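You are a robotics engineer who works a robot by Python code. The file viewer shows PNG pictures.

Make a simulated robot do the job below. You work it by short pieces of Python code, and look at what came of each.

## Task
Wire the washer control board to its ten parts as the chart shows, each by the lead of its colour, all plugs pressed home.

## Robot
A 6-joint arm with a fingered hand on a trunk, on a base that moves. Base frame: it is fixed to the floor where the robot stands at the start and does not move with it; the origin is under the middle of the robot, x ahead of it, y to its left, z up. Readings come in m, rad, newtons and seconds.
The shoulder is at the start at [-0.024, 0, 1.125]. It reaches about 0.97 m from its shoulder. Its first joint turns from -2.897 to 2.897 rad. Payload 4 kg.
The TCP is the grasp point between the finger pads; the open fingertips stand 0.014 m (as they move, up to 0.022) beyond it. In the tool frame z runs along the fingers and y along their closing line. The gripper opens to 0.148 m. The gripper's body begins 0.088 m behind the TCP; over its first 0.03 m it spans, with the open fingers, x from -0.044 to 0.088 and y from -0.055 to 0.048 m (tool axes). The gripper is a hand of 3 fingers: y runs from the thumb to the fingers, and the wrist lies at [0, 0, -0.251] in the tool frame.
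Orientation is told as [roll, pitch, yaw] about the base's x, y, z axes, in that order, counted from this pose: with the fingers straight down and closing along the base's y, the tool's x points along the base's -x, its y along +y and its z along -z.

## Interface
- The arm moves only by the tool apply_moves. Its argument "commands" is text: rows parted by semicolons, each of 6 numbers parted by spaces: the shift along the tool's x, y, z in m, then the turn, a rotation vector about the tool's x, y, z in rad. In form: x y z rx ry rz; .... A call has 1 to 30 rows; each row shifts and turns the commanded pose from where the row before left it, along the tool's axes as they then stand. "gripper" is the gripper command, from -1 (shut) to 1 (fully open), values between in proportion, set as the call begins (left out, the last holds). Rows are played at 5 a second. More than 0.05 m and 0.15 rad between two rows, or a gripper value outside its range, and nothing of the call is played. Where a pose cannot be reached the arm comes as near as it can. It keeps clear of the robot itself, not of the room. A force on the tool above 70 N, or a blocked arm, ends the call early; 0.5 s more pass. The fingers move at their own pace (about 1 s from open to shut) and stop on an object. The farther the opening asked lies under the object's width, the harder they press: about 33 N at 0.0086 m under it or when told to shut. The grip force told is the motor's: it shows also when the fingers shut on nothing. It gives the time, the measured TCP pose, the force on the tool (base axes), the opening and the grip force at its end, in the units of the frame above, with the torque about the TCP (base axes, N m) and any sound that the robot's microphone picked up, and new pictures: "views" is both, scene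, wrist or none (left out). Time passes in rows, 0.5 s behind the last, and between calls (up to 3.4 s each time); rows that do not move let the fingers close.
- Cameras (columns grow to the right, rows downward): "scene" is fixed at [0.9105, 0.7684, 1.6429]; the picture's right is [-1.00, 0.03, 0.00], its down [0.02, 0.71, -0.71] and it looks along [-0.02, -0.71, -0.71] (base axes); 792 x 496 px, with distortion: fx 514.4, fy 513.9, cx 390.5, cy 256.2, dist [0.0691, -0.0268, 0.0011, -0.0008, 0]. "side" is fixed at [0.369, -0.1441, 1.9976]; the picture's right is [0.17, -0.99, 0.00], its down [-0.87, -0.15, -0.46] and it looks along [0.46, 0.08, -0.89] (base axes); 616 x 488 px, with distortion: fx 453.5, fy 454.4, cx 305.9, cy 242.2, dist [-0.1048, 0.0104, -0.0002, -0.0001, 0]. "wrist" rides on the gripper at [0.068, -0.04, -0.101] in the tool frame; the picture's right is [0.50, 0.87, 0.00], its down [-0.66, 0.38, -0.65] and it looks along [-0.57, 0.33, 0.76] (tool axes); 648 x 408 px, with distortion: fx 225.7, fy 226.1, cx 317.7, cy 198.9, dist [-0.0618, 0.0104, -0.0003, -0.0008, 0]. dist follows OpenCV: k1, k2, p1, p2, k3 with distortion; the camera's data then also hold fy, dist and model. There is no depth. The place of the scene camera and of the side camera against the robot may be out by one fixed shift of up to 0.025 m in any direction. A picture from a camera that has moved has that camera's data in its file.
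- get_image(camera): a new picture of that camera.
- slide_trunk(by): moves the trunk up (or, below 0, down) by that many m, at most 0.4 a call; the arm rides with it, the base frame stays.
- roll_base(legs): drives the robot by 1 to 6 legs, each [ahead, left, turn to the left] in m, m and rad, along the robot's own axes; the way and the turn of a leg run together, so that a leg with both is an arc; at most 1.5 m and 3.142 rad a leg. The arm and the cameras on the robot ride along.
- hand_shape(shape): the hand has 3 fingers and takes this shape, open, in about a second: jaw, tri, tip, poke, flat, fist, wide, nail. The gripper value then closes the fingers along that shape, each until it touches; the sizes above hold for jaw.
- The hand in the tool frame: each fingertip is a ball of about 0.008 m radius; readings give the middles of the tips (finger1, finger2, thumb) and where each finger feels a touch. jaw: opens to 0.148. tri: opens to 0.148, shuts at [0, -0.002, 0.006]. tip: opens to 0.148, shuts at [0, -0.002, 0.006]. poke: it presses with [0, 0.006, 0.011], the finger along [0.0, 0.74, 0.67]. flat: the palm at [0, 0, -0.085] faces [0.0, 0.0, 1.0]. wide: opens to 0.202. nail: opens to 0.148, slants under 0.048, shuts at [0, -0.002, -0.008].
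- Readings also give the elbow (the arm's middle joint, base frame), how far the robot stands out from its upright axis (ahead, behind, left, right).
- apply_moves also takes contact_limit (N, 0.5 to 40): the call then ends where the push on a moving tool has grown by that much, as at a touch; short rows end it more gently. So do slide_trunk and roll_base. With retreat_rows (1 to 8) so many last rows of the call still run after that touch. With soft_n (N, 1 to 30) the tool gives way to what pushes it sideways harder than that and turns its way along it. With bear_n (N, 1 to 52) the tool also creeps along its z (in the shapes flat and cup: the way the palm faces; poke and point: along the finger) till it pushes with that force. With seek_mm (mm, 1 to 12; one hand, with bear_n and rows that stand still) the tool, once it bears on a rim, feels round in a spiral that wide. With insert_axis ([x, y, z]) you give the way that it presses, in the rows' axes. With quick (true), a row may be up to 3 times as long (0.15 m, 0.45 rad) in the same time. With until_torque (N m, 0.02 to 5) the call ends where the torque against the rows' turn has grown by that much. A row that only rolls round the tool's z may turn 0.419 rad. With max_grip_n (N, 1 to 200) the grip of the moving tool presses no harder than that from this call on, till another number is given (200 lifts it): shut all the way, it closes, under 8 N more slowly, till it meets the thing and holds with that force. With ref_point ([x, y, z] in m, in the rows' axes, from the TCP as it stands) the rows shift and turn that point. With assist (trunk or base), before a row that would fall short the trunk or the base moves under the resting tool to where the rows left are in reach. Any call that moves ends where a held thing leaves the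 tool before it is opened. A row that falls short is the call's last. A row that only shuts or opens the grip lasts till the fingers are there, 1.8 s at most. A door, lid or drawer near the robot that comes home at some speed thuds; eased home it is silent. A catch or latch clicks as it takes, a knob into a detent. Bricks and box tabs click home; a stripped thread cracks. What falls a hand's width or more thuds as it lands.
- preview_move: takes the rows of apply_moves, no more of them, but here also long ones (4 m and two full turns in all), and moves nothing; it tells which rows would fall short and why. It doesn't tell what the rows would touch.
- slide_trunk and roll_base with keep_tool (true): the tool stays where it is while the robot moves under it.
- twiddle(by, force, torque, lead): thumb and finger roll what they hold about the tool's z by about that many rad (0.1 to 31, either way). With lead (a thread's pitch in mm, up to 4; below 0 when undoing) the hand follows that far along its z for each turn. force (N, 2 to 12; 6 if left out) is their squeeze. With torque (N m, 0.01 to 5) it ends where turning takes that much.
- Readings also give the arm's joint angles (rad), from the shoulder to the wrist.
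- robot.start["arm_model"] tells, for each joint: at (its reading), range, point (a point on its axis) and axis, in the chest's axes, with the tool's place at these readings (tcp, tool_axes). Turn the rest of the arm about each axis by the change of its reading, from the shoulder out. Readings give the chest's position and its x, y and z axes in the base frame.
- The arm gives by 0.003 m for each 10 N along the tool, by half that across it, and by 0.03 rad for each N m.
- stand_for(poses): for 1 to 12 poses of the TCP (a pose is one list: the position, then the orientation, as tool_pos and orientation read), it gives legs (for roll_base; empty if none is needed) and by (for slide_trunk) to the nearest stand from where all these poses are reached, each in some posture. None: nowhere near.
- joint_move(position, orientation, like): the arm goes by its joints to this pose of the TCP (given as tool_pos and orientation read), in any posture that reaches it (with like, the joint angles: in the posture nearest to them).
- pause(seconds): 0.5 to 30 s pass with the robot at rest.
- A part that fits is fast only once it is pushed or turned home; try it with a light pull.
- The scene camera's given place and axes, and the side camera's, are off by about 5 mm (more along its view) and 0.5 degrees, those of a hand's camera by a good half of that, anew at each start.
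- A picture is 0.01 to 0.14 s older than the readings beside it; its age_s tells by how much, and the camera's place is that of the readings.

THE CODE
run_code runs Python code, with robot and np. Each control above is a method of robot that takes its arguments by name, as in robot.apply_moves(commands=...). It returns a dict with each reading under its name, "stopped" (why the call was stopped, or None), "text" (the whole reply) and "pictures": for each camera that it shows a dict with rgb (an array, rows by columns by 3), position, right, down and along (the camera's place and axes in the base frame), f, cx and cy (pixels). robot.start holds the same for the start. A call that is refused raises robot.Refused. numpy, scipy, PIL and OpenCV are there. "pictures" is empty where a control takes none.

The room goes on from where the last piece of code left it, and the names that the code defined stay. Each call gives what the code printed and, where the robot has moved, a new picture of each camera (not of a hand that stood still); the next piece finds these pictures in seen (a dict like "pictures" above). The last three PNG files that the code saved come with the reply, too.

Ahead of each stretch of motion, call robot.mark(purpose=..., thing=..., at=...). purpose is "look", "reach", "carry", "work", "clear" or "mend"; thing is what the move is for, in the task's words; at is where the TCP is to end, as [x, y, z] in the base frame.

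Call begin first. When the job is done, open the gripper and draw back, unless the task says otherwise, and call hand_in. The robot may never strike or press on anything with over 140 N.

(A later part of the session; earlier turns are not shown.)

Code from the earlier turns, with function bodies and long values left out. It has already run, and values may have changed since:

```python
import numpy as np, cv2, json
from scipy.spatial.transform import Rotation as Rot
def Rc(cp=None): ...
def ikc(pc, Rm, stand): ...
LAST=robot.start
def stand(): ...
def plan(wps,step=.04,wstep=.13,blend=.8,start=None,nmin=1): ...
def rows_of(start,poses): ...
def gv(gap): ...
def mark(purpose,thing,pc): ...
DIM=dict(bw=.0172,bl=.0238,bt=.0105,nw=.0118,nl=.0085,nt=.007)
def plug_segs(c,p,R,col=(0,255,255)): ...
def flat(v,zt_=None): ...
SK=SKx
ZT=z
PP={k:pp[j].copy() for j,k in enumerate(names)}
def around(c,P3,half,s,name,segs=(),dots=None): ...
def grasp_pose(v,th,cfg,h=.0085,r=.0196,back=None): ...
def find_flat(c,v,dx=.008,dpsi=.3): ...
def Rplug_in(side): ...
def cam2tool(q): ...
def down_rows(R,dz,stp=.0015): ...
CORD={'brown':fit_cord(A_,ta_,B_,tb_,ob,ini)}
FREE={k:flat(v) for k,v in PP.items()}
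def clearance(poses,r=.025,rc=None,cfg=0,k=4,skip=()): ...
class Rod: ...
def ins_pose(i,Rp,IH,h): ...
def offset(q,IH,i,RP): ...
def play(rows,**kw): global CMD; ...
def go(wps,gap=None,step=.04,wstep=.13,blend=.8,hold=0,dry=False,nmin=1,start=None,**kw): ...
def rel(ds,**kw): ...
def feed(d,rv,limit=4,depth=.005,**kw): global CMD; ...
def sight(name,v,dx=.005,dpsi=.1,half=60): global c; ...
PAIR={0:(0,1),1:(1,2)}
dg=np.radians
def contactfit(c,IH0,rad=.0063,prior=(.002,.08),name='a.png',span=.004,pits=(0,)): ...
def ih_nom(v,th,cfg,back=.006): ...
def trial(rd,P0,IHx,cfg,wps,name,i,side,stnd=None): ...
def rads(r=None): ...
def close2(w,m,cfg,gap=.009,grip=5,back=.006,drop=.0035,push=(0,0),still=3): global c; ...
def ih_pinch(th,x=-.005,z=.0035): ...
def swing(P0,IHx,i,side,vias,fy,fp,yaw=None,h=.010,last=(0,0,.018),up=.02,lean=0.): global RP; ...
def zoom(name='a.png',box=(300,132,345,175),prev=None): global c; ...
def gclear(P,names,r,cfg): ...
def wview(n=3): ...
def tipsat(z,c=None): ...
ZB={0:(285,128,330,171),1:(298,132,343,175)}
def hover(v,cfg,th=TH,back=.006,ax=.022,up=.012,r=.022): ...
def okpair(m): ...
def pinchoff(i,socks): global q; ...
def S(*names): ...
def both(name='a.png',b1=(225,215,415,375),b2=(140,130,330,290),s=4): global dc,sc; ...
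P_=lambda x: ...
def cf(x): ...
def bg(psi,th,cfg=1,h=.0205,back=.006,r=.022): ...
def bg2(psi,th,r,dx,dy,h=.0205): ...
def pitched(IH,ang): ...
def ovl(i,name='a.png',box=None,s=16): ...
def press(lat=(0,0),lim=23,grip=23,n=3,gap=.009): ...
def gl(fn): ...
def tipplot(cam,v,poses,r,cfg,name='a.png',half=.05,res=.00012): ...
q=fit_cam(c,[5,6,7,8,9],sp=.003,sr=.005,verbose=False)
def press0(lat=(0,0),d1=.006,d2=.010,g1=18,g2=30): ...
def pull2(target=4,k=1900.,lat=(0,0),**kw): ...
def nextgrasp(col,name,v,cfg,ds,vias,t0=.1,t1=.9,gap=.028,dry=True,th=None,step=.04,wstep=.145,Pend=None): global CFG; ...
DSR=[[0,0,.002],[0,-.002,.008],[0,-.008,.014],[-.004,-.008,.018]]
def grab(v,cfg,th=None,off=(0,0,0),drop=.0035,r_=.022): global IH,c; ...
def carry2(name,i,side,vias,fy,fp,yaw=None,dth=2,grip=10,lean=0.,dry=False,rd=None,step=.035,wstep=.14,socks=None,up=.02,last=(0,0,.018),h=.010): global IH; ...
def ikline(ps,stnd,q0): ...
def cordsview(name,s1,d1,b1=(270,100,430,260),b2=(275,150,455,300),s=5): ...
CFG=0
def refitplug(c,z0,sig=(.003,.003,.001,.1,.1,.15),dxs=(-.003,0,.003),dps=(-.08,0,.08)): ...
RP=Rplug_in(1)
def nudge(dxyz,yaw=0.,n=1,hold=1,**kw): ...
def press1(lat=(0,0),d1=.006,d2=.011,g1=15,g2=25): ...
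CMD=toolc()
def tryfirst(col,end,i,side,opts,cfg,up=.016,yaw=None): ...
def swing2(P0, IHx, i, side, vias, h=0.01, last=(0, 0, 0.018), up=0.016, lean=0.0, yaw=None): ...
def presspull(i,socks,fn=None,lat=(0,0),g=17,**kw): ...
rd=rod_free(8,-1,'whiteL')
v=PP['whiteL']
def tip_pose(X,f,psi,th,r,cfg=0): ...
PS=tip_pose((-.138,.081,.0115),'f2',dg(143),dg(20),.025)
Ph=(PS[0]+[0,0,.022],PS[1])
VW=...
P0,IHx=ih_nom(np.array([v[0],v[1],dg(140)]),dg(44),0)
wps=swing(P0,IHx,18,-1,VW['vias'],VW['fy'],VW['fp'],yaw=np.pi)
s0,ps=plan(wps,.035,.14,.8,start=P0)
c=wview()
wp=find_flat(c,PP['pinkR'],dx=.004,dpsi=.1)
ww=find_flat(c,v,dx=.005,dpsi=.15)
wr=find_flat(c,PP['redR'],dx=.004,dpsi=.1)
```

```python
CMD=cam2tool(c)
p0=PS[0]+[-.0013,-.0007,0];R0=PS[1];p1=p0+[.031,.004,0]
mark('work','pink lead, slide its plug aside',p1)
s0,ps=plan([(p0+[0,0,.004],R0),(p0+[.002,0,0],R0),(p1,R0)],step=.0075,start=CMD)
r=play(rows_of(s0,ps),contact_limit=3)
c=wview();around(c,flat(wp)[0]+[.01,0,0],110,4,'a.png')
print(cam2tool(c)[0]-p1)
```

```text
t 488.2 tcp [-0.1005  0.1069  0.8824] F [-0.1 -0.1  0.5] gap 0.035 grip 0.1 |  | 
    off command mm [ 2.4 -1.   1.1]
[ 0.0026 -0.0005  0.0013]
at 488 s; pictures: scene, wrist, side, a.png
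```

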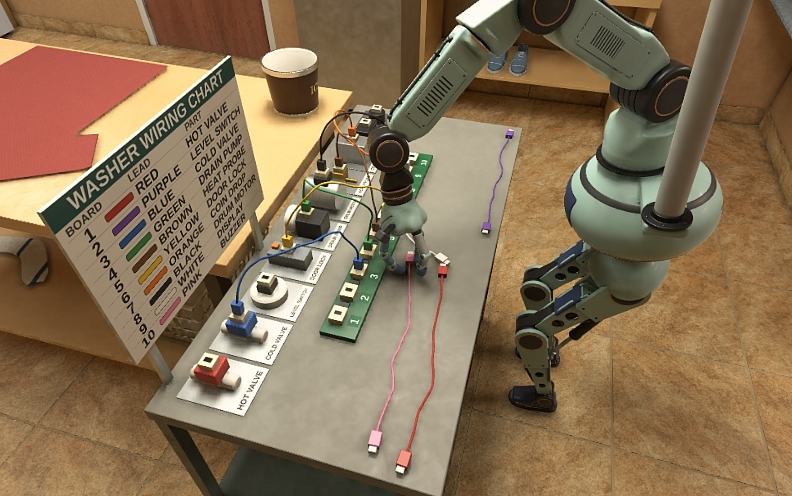

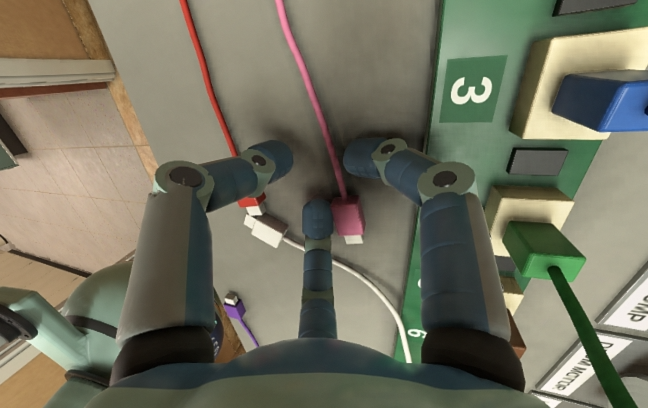

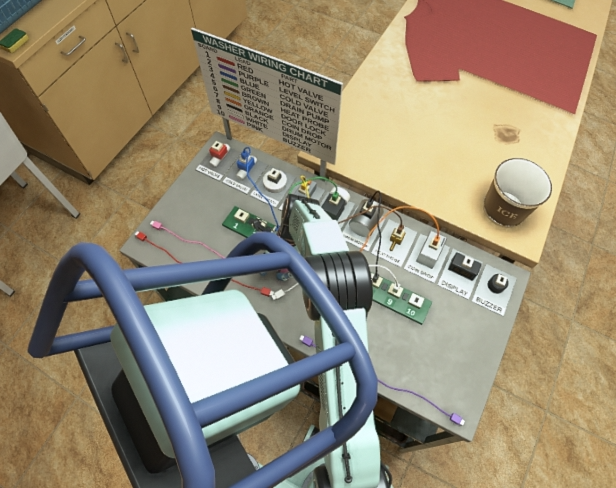

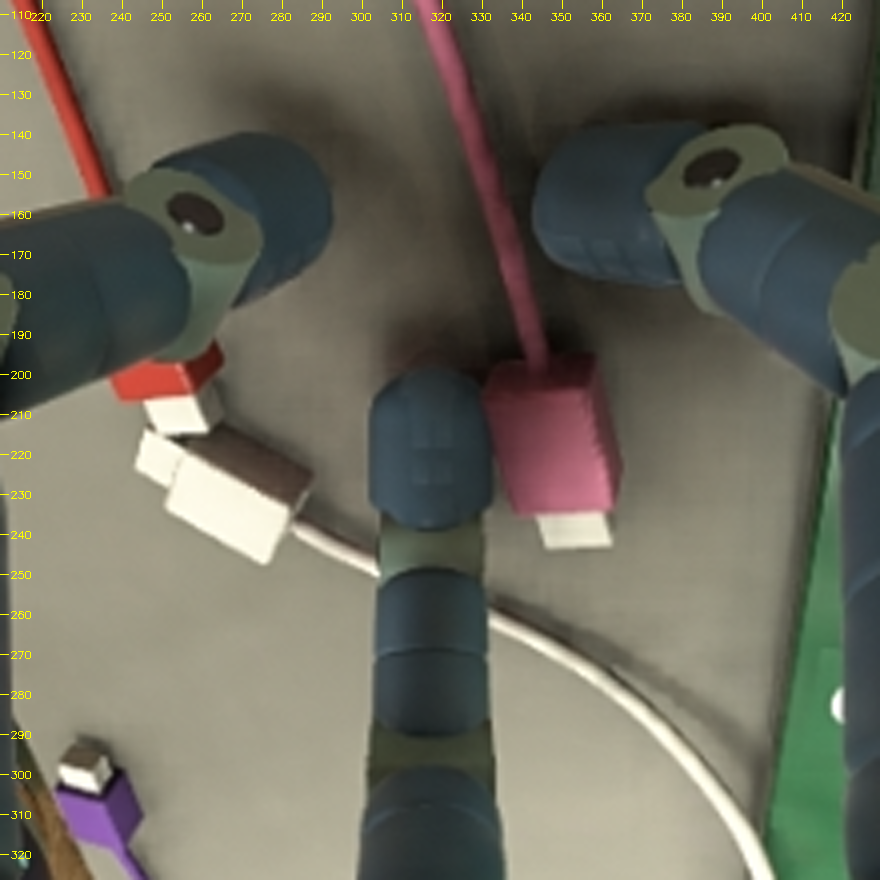

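```python
FREE['pinkR']=flat([wp[0]+.026,wp[1]+.002,wp[2]+.08]);v=np.array([-.152,.0575,2.60]);FREE['whiteL']=flat(v);PP['whiteL']=v
THW=dg(43);vh=np.array([v[0],v[1],dg(140)])
hv=hover(vh,0,th=THW);print(gclear(grasp_pose(vh,THW,0,h=.0088,r=.021,back=.006),['pinkR','redR'],.021,0))
CMD=cam2tool(c)
mid=Rot.from_rotvec(.35*Rot.from_matrix(hv[1]@CMD[1].T).as_rotvec()).as_matrix()@CMD[1]
wps=[(CMD[0]+[-.006,0,.008],CMD[1]),(CMD[0]+[-.02,-.008,.024],mid),hv]
ps=go(wps,dry=True,step=.025,wstep=.12);print(clearance(ps,r=.022,cfg=0,k=6))
S('go')
```

```text
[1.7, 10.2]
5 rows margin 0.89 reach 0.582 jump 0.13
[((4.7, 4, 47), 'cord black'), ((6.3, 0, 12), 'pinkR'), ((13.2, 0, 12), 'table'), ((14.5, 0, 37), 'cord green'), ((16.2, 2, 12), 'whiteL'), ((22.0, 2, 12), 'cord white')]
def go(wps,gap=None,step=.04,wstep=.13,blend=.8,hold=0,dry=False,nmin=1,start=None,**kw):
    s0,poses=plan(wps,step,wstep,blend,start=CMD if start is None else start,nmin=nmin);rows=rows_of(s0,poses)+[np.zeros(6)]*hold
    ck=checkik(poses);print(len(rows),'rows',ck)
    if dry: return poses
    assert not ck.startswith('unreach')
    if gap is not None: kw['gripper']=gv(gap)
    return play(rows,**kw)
at 488 s; pictures: none, as the robot has not moved
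```

```python
hv=hover(vh,0,th=THW,ax=.012,up=.016)
wps=[(CMD[0]+[-.006,0,.008],CMD[1]),(CMD[0]+[-.02,-.008,.024],mid),hv]
mark('reach','white lead, plug',hv[0]);r=go(wps,gap=.025,step=.025,wstep=.12,hold=2)
w=sight('whiteL',v,half=90)
wp=find_flat(c,np.array([-.091,.076,-1.46]),dx=.008,dpsi=.25)
around(c,flat(w)[0]+[.02,0,0],100,4,'a.png',plug_segs(c,*flat(w))+plug_segs(c,*flat(wp)));print(rads())
```

```text
7 rows margin 0.90 reach 0.582 jump 0.13
t 489.8 tcp [-0.1441  0.0498  0.9052] F [-0.1 -0.2  0.3] gap 0.0247 grip 0.1 |  | 
    off command mm [ 0.  -1.2 -0. ]
flat [-0.1521  0.0569  2.6302] moved [-0.0001 -0.0006  0.0302]
flat [-0.0879  0.077  -1.325 ] moved [0.0031 0.001  0.135 ]
r [19.6 20.9 20.3] touch []
at 490 s; pictures: scene, wrist, side, a.png
```

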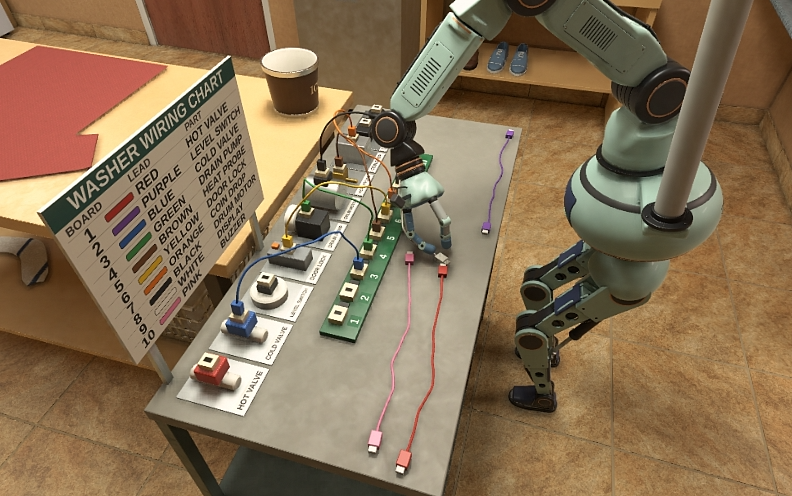

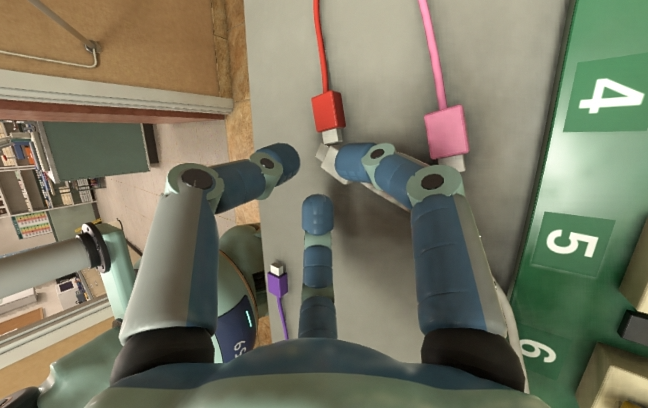

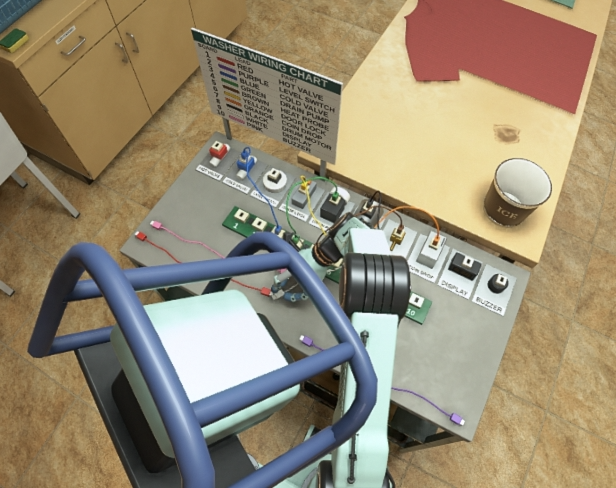

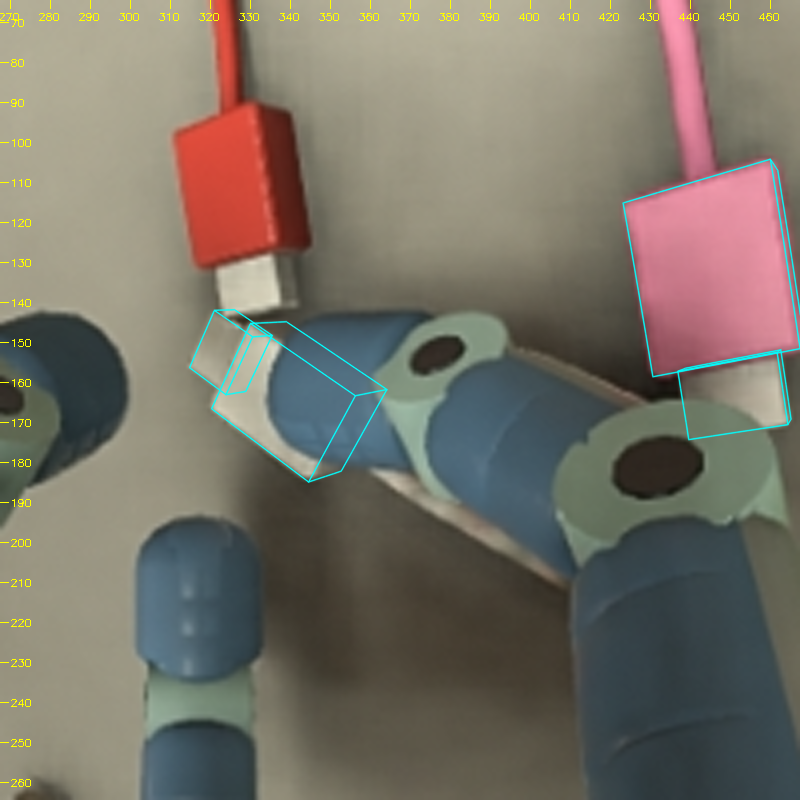

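```python
def descend(v,th,cfg,back=.006,lim=2.5,off=(0,0,0),r_=.022,gap=None):
    global CMD,c
    CMD=cam2tool(c);pg,Rg=grasp_pose(v+off,th,cfg,h=.0088,r=r_,back=back)
    s0,a=plan([(pg+[0,0,.0105],Rg)],step=.008,start=CMD);r=play(rows_of(s0,a)+down_rows(Rg,.013,.0022),contact_limit=lim,**({} if gap is None else dict(gripper=gv(gap))))
    c=wview();w=find_flat(c,v,dx=.004,dpsi=.1);m=np.array(tipsat(flat(w),c))[list(PAIR[cfg])]*1e-3;print('pair in the plug frame mm',np.round(m*1e3,1).tolist(),rads());return w,m
FREE['pinkR']=flat(wp);PP['pinkR']=wp
w0=np.array([-.1521,.0572,2.61])
w,m=descend(w0,THW,0,off=(0,0,dg(141)-w0[2]),r_=.0218,gap=.0282)
print(okpair(m));around(c,flat(w)[0],60,7,'a.png',plug_segs(c,*flat(w)))
```

```text
t 492.5 tcp [-0.1516  0.0562  0.8807] F [-1.1  0.9  0.7] gap 0.0283 grip 0.0 | stopped in row 10: the force on the tool changed by as much as was ask | 
    tips [[0.019, 0.0098, 0.0059], [-0.0195, 0.011, 0.0064], [0.0002, -0.0212, 0.0067]] touch [None, [-0.0152, 0.0142, 0.0158], None]
    off command mm [0. 0. 0.]
flat [-0.1523  0.0571  2.634 ] moved [-0.0002 -0.0001  0.024 ]
pair in the plug frame mm [[-7.7, -17.9, 3.8], [-1.4, 20.1, 2.7]] r [21.4 22.4 21.2] touch [0, 1, 0]
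False
at 492 s; pictures: scene, wrist, side, a.png
```

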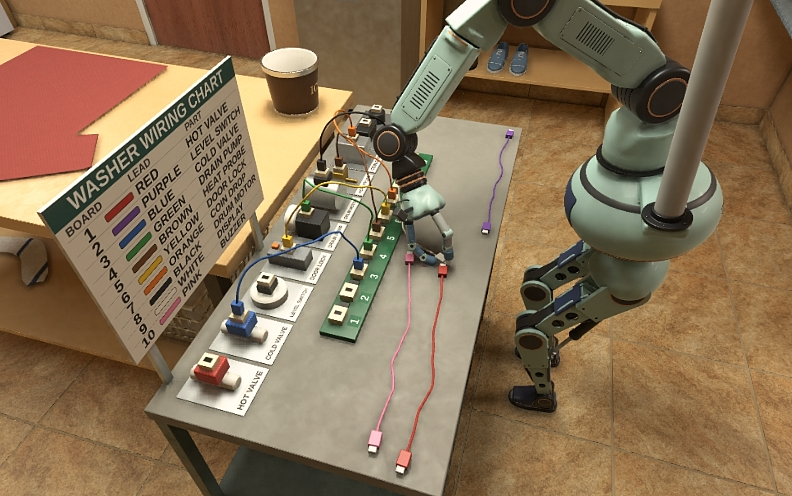

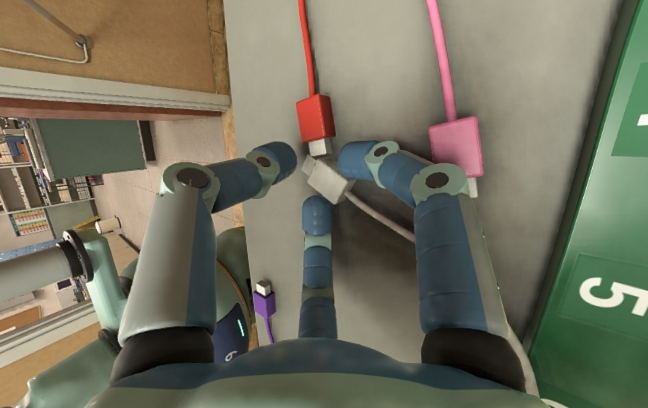

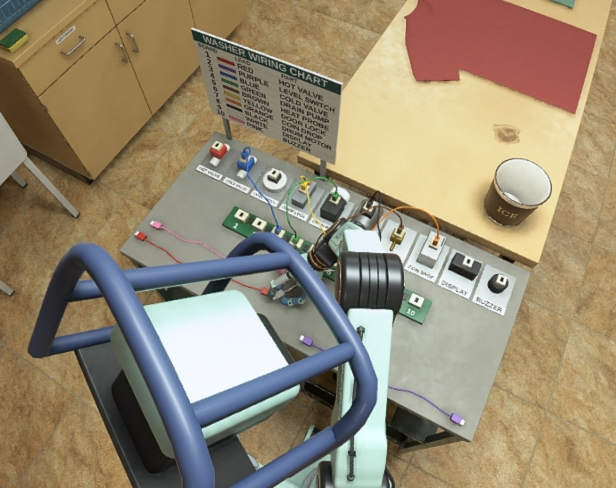

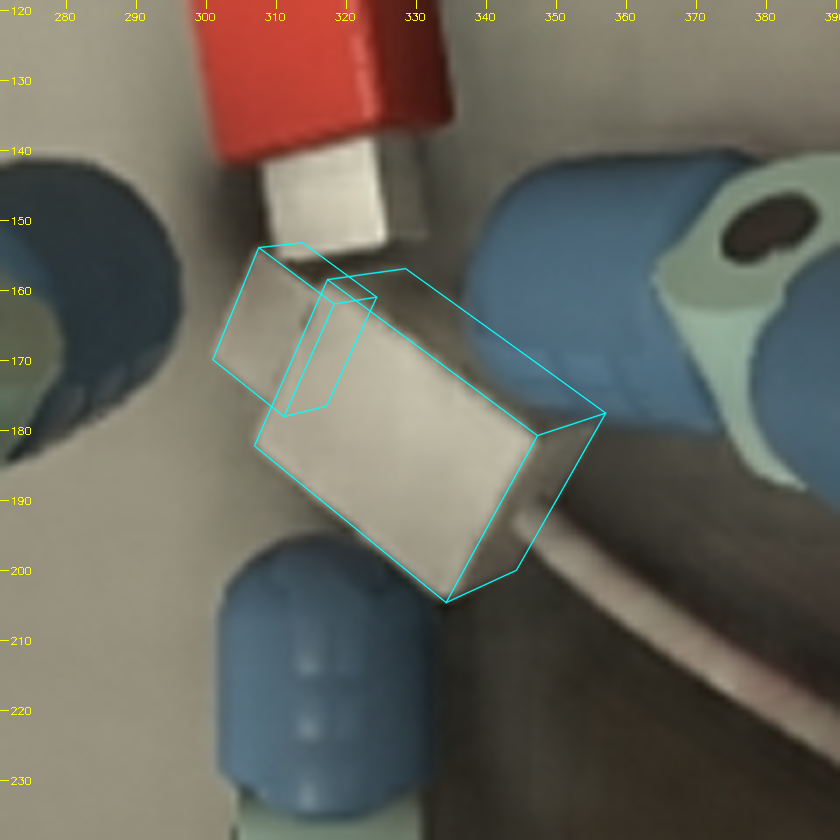

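```python
close2(w,m,0,drop=.0035);IH=ih_pinch(THW);c=wview(4);IH=contactfit(c,IH,pits=(-.08,-.04,0,.04,.08),span=.003)
S('contactfit')
```

```text
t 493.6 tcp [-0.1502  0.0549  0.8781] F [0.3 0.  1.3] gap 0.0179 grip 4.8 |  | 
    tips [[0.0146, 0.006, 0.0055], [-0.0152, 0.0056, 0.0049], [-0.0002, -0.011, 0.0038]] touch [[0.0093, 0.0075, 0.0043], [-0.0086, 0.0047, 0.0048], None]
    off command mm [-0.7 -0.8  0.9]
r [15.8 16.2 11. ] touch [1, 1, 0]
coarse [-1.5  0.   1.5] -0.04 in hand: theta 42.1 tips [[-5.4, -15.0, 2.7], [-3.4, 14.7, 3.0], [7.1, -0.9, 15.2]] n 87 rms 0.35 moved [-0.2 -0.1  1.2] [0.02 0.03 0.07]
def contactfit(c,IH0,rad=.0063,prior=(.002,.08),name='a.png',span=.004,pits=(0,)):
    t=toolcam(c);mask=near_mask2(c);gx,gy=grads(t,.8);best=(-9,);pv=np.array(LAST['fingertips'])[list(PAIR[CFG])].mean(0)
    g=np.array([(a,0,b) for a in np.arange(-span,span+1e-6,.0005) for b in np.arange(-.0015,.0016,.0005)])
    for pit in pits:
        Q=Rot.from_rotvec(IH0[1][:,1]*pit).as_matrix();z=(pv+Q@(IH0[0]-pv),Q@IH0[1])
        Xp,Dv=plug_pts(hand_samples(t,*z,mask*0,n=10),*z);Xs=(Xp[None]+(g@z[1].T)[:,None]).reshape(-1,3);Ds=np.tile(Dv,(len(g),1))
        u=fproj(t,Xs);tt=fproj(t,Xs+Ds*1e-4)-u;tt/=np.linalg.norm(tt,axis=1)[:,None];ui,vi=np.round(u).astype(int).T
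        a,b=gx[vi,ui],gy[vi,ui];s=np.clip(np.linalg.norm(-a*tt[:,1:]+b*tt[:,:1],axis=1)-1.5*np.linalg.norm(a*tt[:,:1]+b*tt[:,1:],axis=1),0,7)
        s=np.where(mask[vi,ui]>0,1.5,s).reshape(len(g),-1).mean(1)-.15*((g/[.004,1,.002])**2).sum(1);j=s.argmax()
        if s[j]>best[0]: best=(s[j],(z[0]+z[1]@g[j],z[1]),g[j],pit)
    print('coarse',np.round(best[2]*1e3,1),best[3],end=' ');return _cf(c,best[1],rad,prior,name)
at 494 s; pictures: scene, wrist, side, a.png
```

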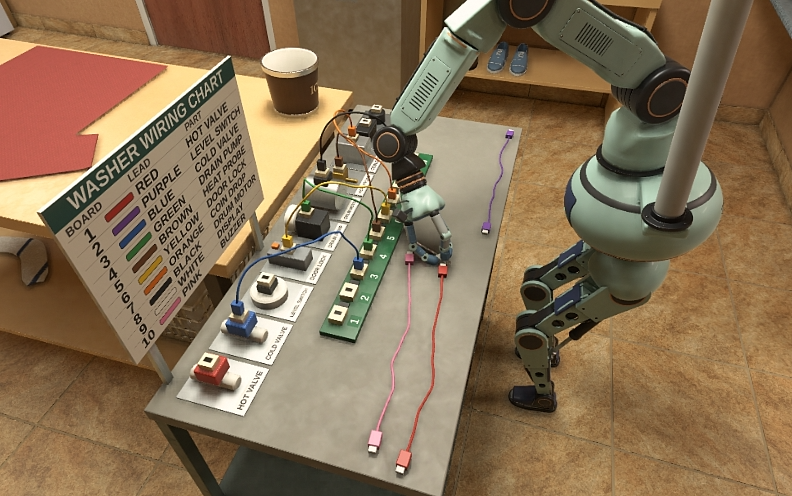

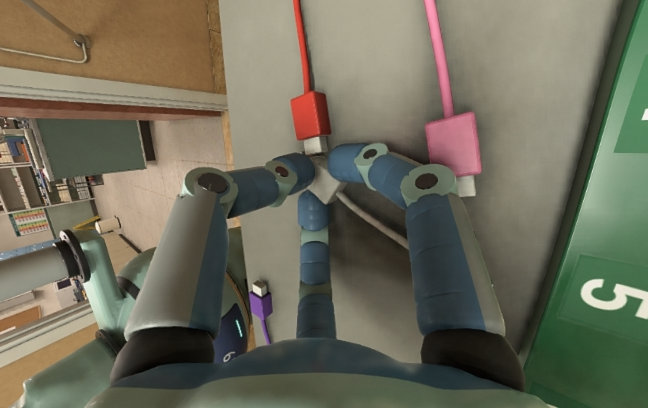

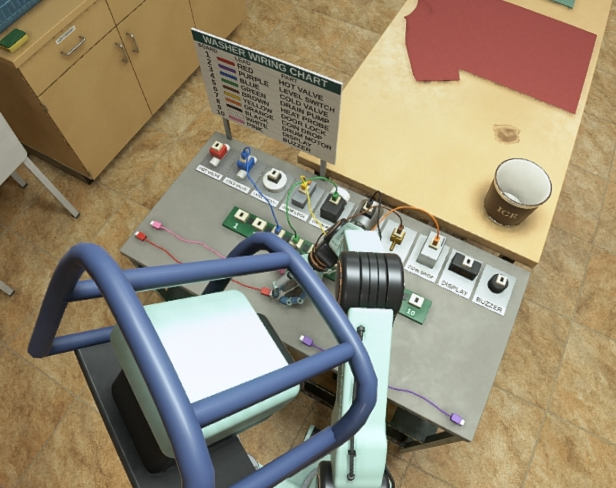

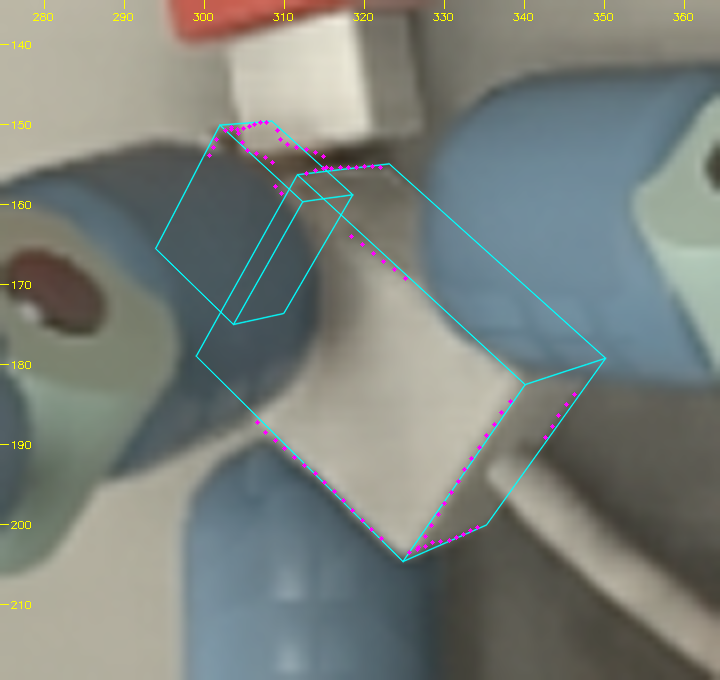

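```python
CMD=cam2tool(c)
VW=dict(vias=[(-.18,.015,.075),(-.195,-.12,.115),(-.16,-.275,.13),(-.05,-.365,.14),(.09,-.37,.145)],fy=[.1,.32,.6,.85,.97],fp=[.3,.5,.55,.7,.92])
ps=carry2('whiteL',18,-1,VW['vias'],VW['fy'],VW['fp'],yaw=np.pi,dth=2,grip=10,socks=[17,18,19],dry=True,rd=rd,up=.012)
sv=CORD.pop('white')
for n,P in enumerate(ps[:10]): print(n,clearance([P],r=.0165,rc=.011,cfg=0,k=2,skip=('whiteL','table','redR','pinkR')))
CORD['white']=sv
```

```text
25 rows margin 0.19 reach 0.709 jump 0.31
[((17.6, 23, 25), 'sock18'), ((23.5, 23, 28), 'part18'), ((24.7, 0, 0), 'redR'), ((25.0, 0, 12), 'table'), ((35.7, 0, 5), 'pinkR')]
hand-cord mm [29 31 31 31 31 30 30 29 29 30 31 33 35 35 35 37 38 38 38 38] twist 4.34
[[0.006, -0.21, 0.079], [0.033, -0.208, 0.119], [0.068, -0.21, 0.151], [0.106, -0.223, 0.177], [0.137, -0.254, 0.194], [0.154, -0.298, 0.19], [0.157, -0.334, 0.16], [0.154, -0.349, 0.115]]
0 [((19.7, 0, 47), 'cord black'), ((20.2, 0, 47), 'cord brown')]
1 [((49.2, 0, 47), 'cord black'), ((55.6, 0, 47), 'cord brown')]
2 [((74.4, 0, 16), 'purpleL'), ((83.6, 0, 8), 'board')]
3 [((74.3, 0, 16), 'purpleL'), ((104.2, 0, 6), 'board')]
4 [((71.1, 0, 12), 'purpleL'), ((118.8, 0, 4), 'board')]
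5 [((69.4, 0, 12), 'purpleL'), ((130.7, 0, 4), 'board')]
6 [((74.7, 0, 24), 'purpleL'), ((142.7, 0, 4), 'board')]
7 [((83.7, 0, 24), 'purpleL'), ((154.5, 0, 36), 'cord black')]
8 [((100.1, 0, 0), 'purpleL'), ((157.5, 0, 12), 'board')]
9 [((118.2, 0, 0), 'purpleL'), ((153.7, 0, 12), 'board')]
at 494 s; pictures: none, as the robot has not moved
```

```python
d,rv=carry2('whiteL',18,-1,VW['vias'],VW['fy'],VW['fp'],yaw=np.pi,dth=2,grip=10,socks=[17,18,19],dry=False,up=.012)
print(d,rv,rads())
```

```text
25 rows margin 0.19 reach 0.709 jump 0.31
[((17.6, 23, 25), 'sock18'), ((23.5, 23, 28), 'part18'), ((24.7, 0, 0), 'redR'), ((25.0, 0, 12), 'table'), ((35.7, 0, 5), 'pinkR')]
t 499.3 tcp [ 0.1532 -0.3595  0.9495] F [-0.3 -0.1  0.2] gap 0.0163 grip 10.0 |  | 
    tips [[0.0142, 0.0041, 0.004], [-0.0133, 0.004, 0.005], [0.0001, -0.0064, 0.0023]] touch [[0.0092, 0.0041, 0.0041], [-0.0088, 0.0039, 0.0051], [0.0001, -0.0031, 0.0059]]
    off command mm [ 0.2  1.1 -1.8]
coarse [1.5 0.  0.5] 0.04 in hand: theta 48.8 tips [[-6.5, -14.1, 3.0], [-3.3, 13.2, 2.5], [0.3, -0.6, 12.0]] n 71 rms 0.39 moved [ 0.5 -0.9 -1.1] [-0.01  0.04  0.02]
socket fit mm [-0.5  0.3  1.1] n 52 rms 0.44
nose - slot mm [0.7 0.7 7.8] plug rot [ 0.073 -0.015  0.001]
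[0.0007 0.0007 0.0078] [ 0.0735 -0.0153  0.0014] r [14.8 13.9  6.4] touch [1, 1, 1]
at 499 s; pictures: scene, wrist, side, a.png
```

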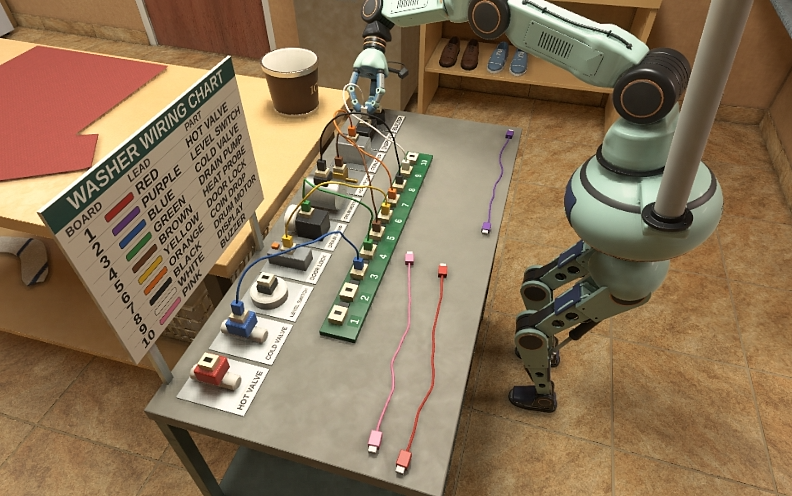

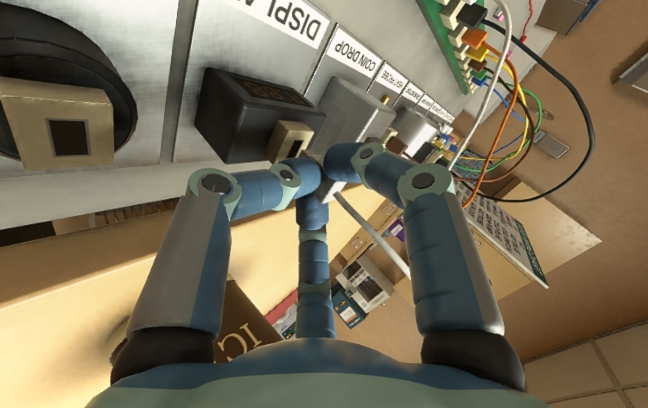

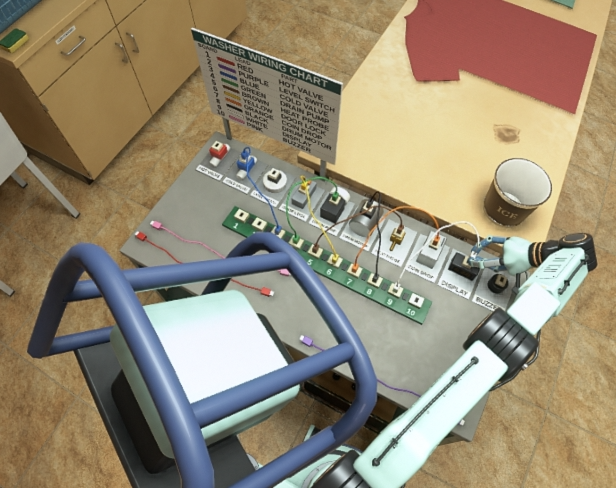

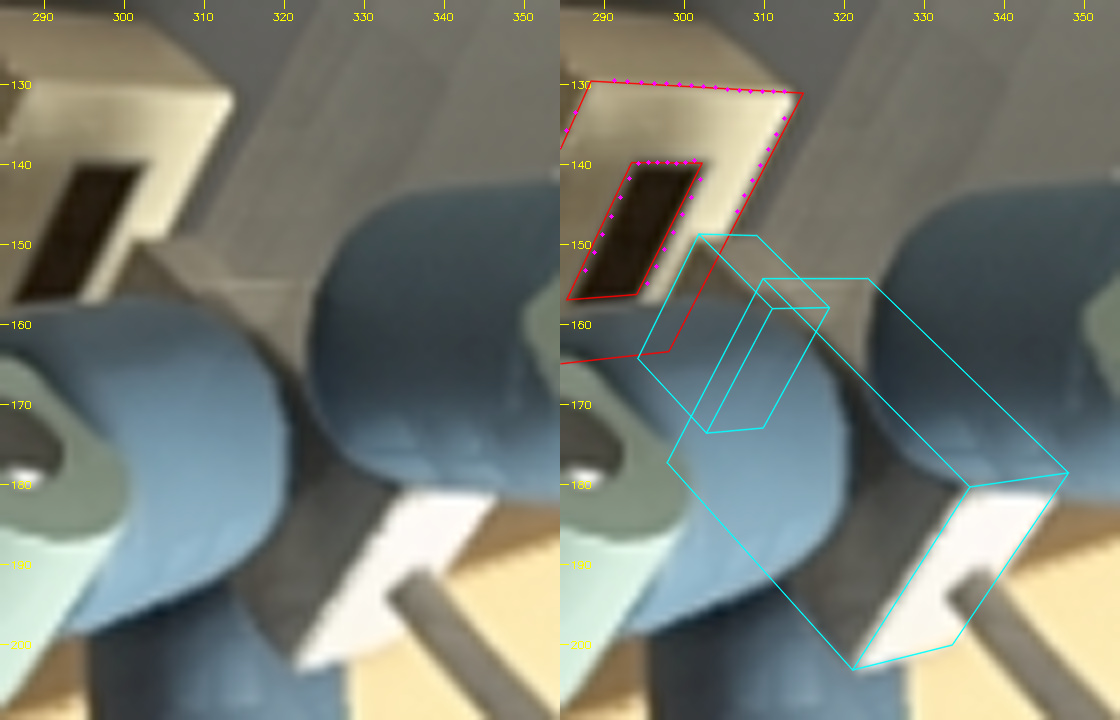

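```python
mark('work','white plug into the display socket',CMD[0]+[0,0,-.017])
r=feed(d,rv*[.6,.3,.6],limit=4,depth=.006)
zoom(box=ZB[CFG]);pinchoff(18,[17,18,19]);print(offset(q,IH,18,RP))
```

```text
t 501.4 tcp [ 0.1532 -0.3588  0.9423] F [ 0.9 -0.3  1.5] gap 0.0165 grip 9.9 | stopped in row 7: the force on the tool changed by as much as was aske | 
    tips [[0.0134, 0.005, 0.0051], [-0.0142, 0.0052, 0.0051], [-0.0003, -0.0074, 0.0009]] touch [[0.0093, 0.0048, 0.0043], [-0.0082, 0.0042, 0.0055], [-0.0002, -0.0019, 0.0062]]
    off command mm [0. 0. 0.]
socket fit mm [-0.9  0.7  0.1] n 27 rms 0.35
pinch - slot mm [-1.2 -2.2 24.8] hand tilt 43.0
nose - slot mm [-1.3  0.2 -1.2] plug rot [ 0.03  -0.011 -0.001]
(array([-0.0013,  0.0002, -0.0012]), array([ 0.0304, -0.0108, -0.0012]))
at 501 s; pictures: scene, wrist, side, a.png
```

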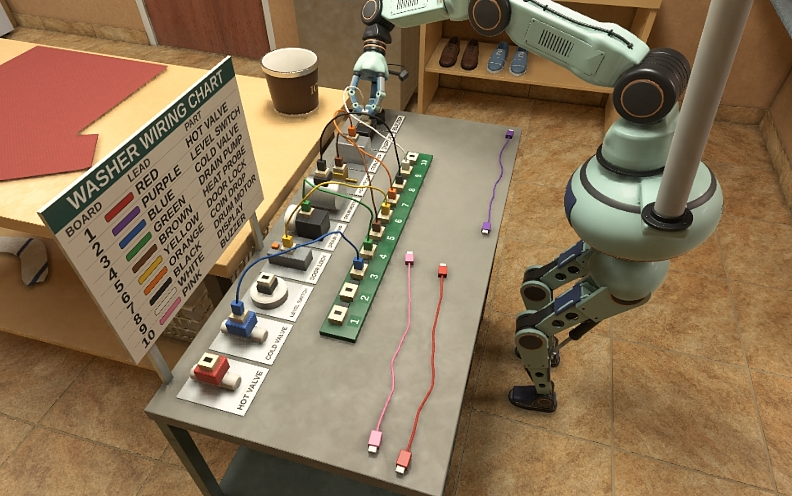

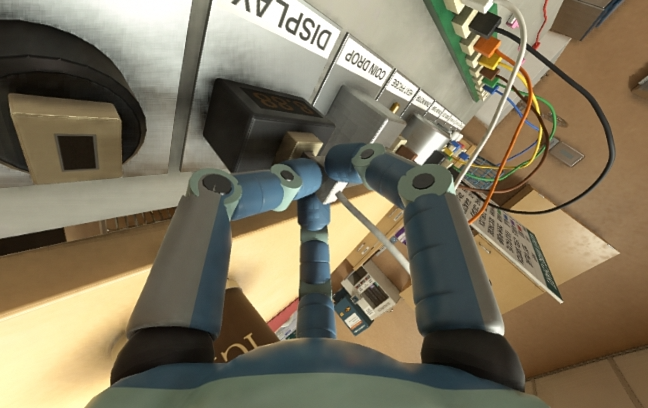

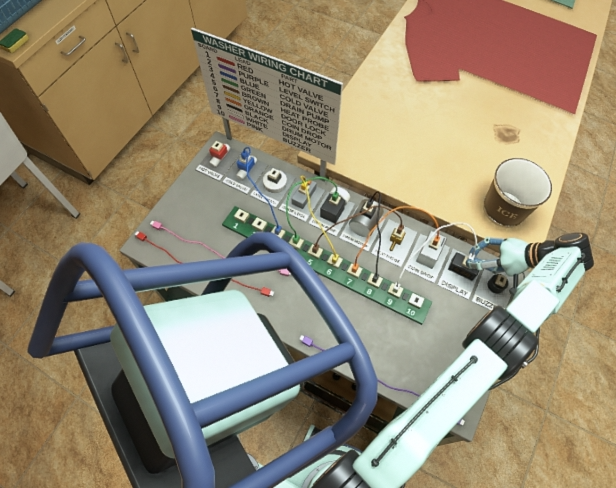

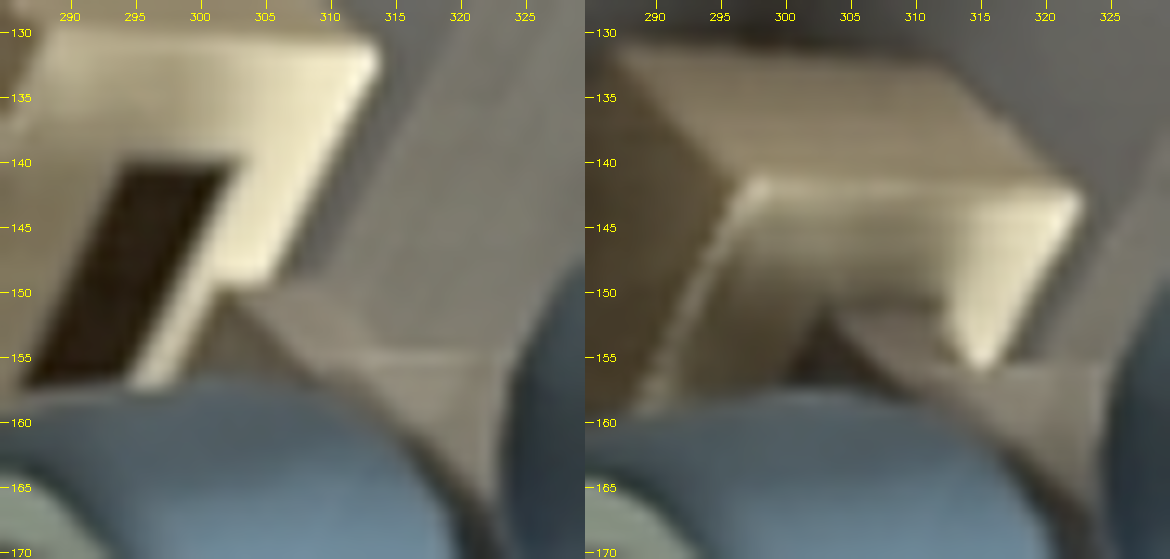

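```python
S('nudge','ovl','zoom')
print(Rc().T@np.array(LAST['wrist_force']))
ovl(18) if False else None
```

```text
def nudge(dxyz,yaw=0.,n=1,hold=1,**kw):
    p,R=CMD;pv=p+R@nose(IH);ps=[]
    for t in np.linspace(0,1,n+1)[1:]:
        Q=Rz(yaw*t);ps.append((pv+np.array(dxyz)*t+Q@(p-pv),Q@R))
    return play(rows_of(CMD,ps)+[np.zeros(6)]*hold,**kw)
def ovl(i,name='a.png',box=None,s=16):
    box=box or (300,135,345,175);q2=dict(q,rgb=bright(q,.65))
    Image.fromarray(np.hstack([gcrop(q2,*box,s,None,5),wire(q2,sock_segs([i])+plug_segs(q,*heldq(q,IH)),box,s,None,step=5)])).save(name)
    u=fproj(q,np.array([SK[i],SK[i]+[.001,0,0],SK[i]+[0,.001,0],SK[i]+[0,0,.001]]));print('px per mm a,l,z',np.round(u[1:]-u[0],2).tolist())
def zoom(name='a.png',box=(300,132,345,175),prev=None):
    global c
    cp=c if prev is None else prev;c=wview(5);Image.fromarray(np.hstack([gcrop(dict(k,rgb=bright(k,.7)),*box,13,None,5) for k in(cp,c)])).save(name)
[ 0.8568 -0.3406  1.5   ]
at 501 s; pictures: none, as the robot has not moved
```

```python
ovl(18,box=(288,136,328,170),s=20)
```

```text
px per mm a,l,z [[-0.65, 1.26], [1.08, -0.06], [0.94, 0.97]]
at 501 s; pictures: a.png
```

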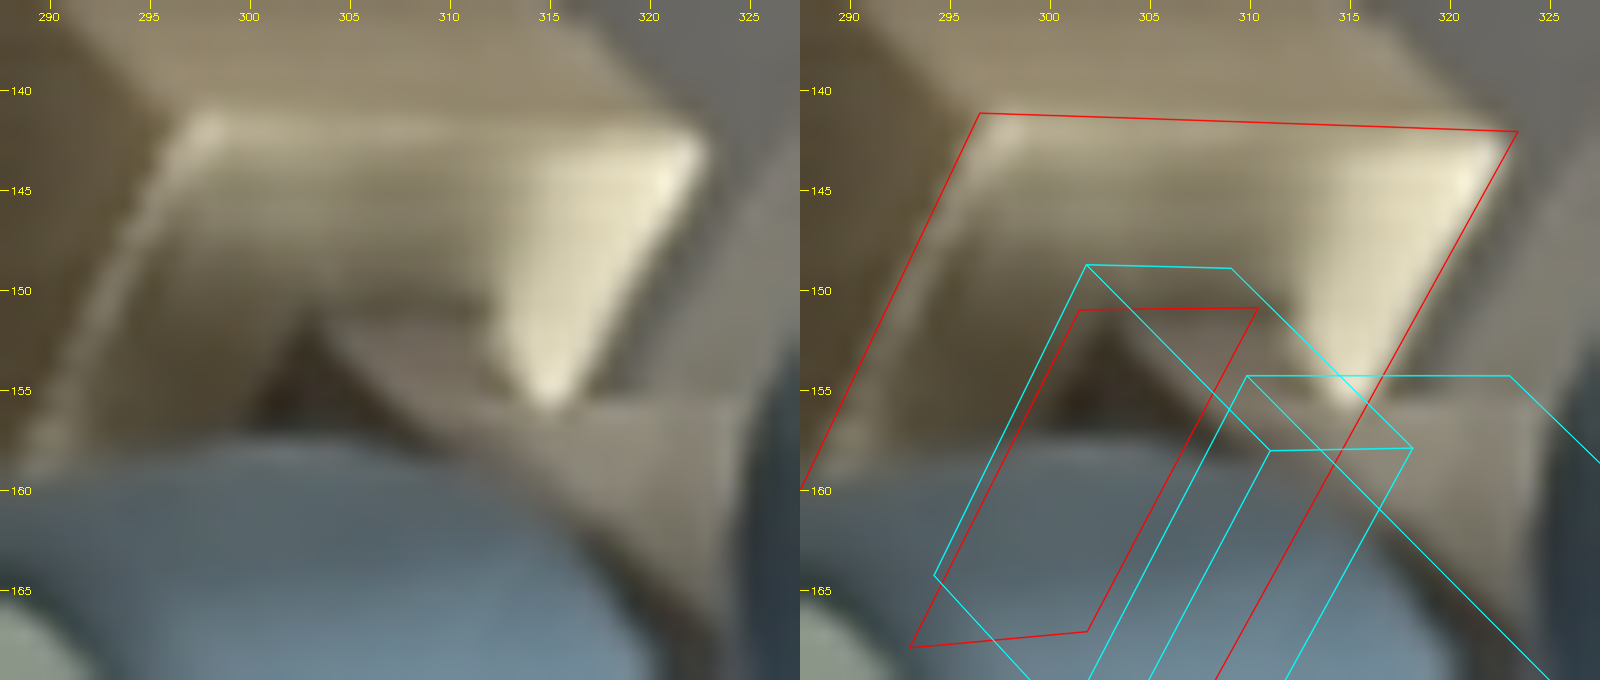

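```python
r=rel([[.0010,-.0005,.0008]]+[[0,0,-.0015]]*5,contact_limit=4.5)
zoom(box=ZB[CFG]);pinchoff(18,[17,18,19]);print(offset(q,IH,18,RP))
```

```text
t 503.0 tcp [ 0.1522 -0.3593  0.94  ] F [1.1 0.2 2. ] gap 0.0158 grip 9.7 | stopped in row 6: the force on the tool changed by as much as was aske | 
    tips [[0.0134, 0.005, 0.0051], [-0.0134, 0.0043, 0.005], [-0.0003, -0.0059, 0.0008]] touch [[0.0091, 0.0051, 0.0037], [-0.0091, 0.0031, 0.005], [-0.0002, -0.0026, 0.0065]]
    off command mm [0. 0. 0.]
socket fit mm [-0.7  0.4  0.8] n 27 rms 0.24
pinch - slot mm [-0.8 -3.2 23.3] hand tilt 43.1
nose - slot mm [-0.4 -0.5 -2.4] plug rot [ 0.032 -0.015 -0.003]
(array([-0.0004, -0.0005, -0.0024]), array([ 0.0323, -0.0153, -0.003 ]))
at 503 s; pictures: scene, wrist, side, a.png
```

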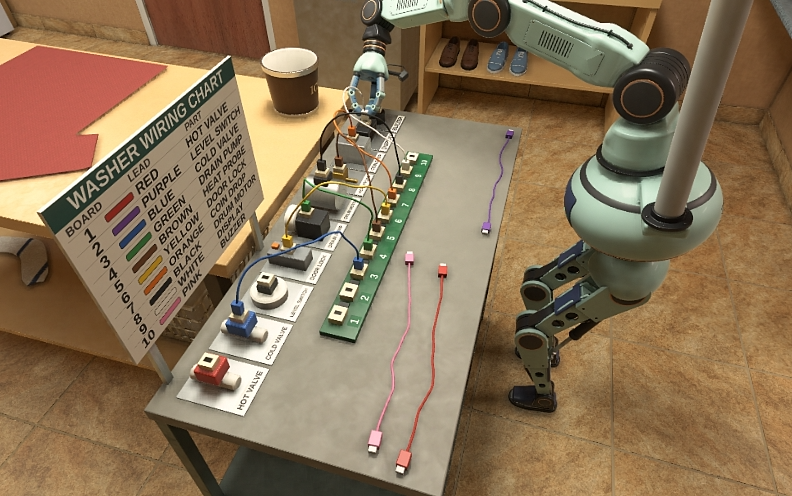

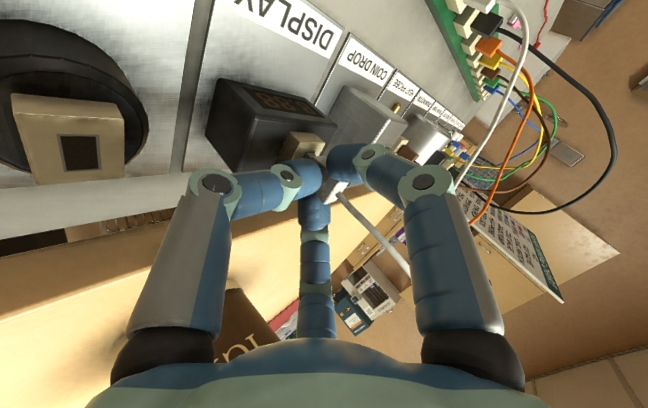

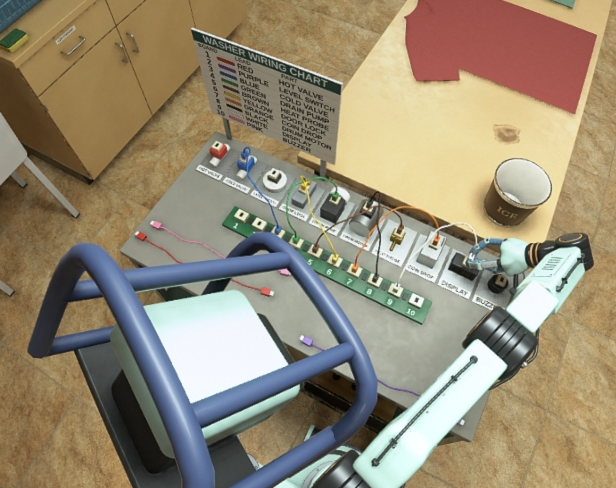

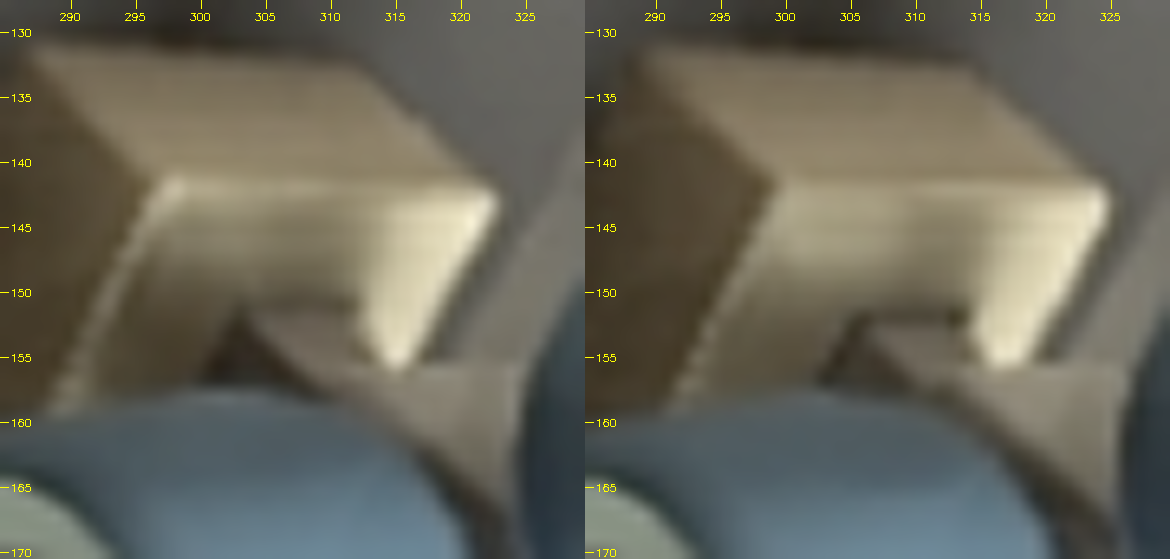

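```python
ok=presspull(18,[17,18,19],fn=press0,lat=(0,.0003));print(ok)
```

```text
t 503.8 tcp [ 0.1525 -0.361   0.9368] F [ 1.7 -1.9  9.2] gap 0.0159 grip 17.5 |  | 
    tips [[0.0143, 0.0041, 0.0041], [-0.0134, 0.0038, 0.0047], [-0.0002, -0.0055, -0.0002]] touch [[0.0088, 0.0049, 0.0043], [-0.0103, 0.0038, 0.0048], [-0.0006, -0.002, 0.0075]]
    off command mm [ 0.4 -2.   2.8]
snap False r [14.9 13.9  5.5] touch [1, 1, 1]
t 504.9 tcp [ 0.1525 -0.3617  0.9299] F [ 0.2 -5.  15.2] gap 0.0161 grip 30.0 |  | snap
    tips [[0.0134, 0.0047, 0.0031], [-0.014, 0.0051, 0.0035], [0.0003, -0.0002, -0.0017]] touch [[0.008, 0.0034, 0.0023], [-0.0101, 0.0052, 0.0056], [0.0023, 0.0007, 0.006]]
    heard: snap
    off command mm [ 0.4 -2.6  5.9]
snap True r [14.2 14.9  0.4] touch [1, 1, 1]
t 506.4 tcp [ 0.1525 -0.3605  0.9333] F [ 1.8 -3.3 -0.6] gap 0.0162 grip 16.4 |  | 
    tips [[0.0129, 0.0038, 0.0038], [-0.0138, 0.0047, 0.004], [-0.0004, -0.0025, -0.0004]] touch [[0.0079, 0.0043, 0.0043], [-0.0099, 0.0038, 0.005], [-0.0005, -0.0012, 0.0055]]
    off command mm [ 0.3 -1.5 -0.8]
r [13.4 14.6  2.5] touch [1, 1, 1]
t 507.5 tcp [ 0.1528 -0.3601  0.9338] F [ 0.4 -3.5 -3. ] gap 0.0149 grip 17.3 |  | 
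    tips [[0.0129, 0.0038, 0.0038], [-0.0138, 0.0047, 0.004], [-0.0001, -0.0041, 0.0002]] touch [[0.0079, 0.0042, 0.0038], [-0.0101, 0.0042, 0.0039], [-0.0021, -0.0014, 0.0072]]
    off command mm [ 0.7 -1.  -1.8]
socket fit mm [-1.6 -1.9  0.4] n 14 rms 0.14
pinch - slot mm [-2.  -6.1 17.4] hand tilt 43.3
True
at 508 s; pictures: scene, wrist, side, a.png
```

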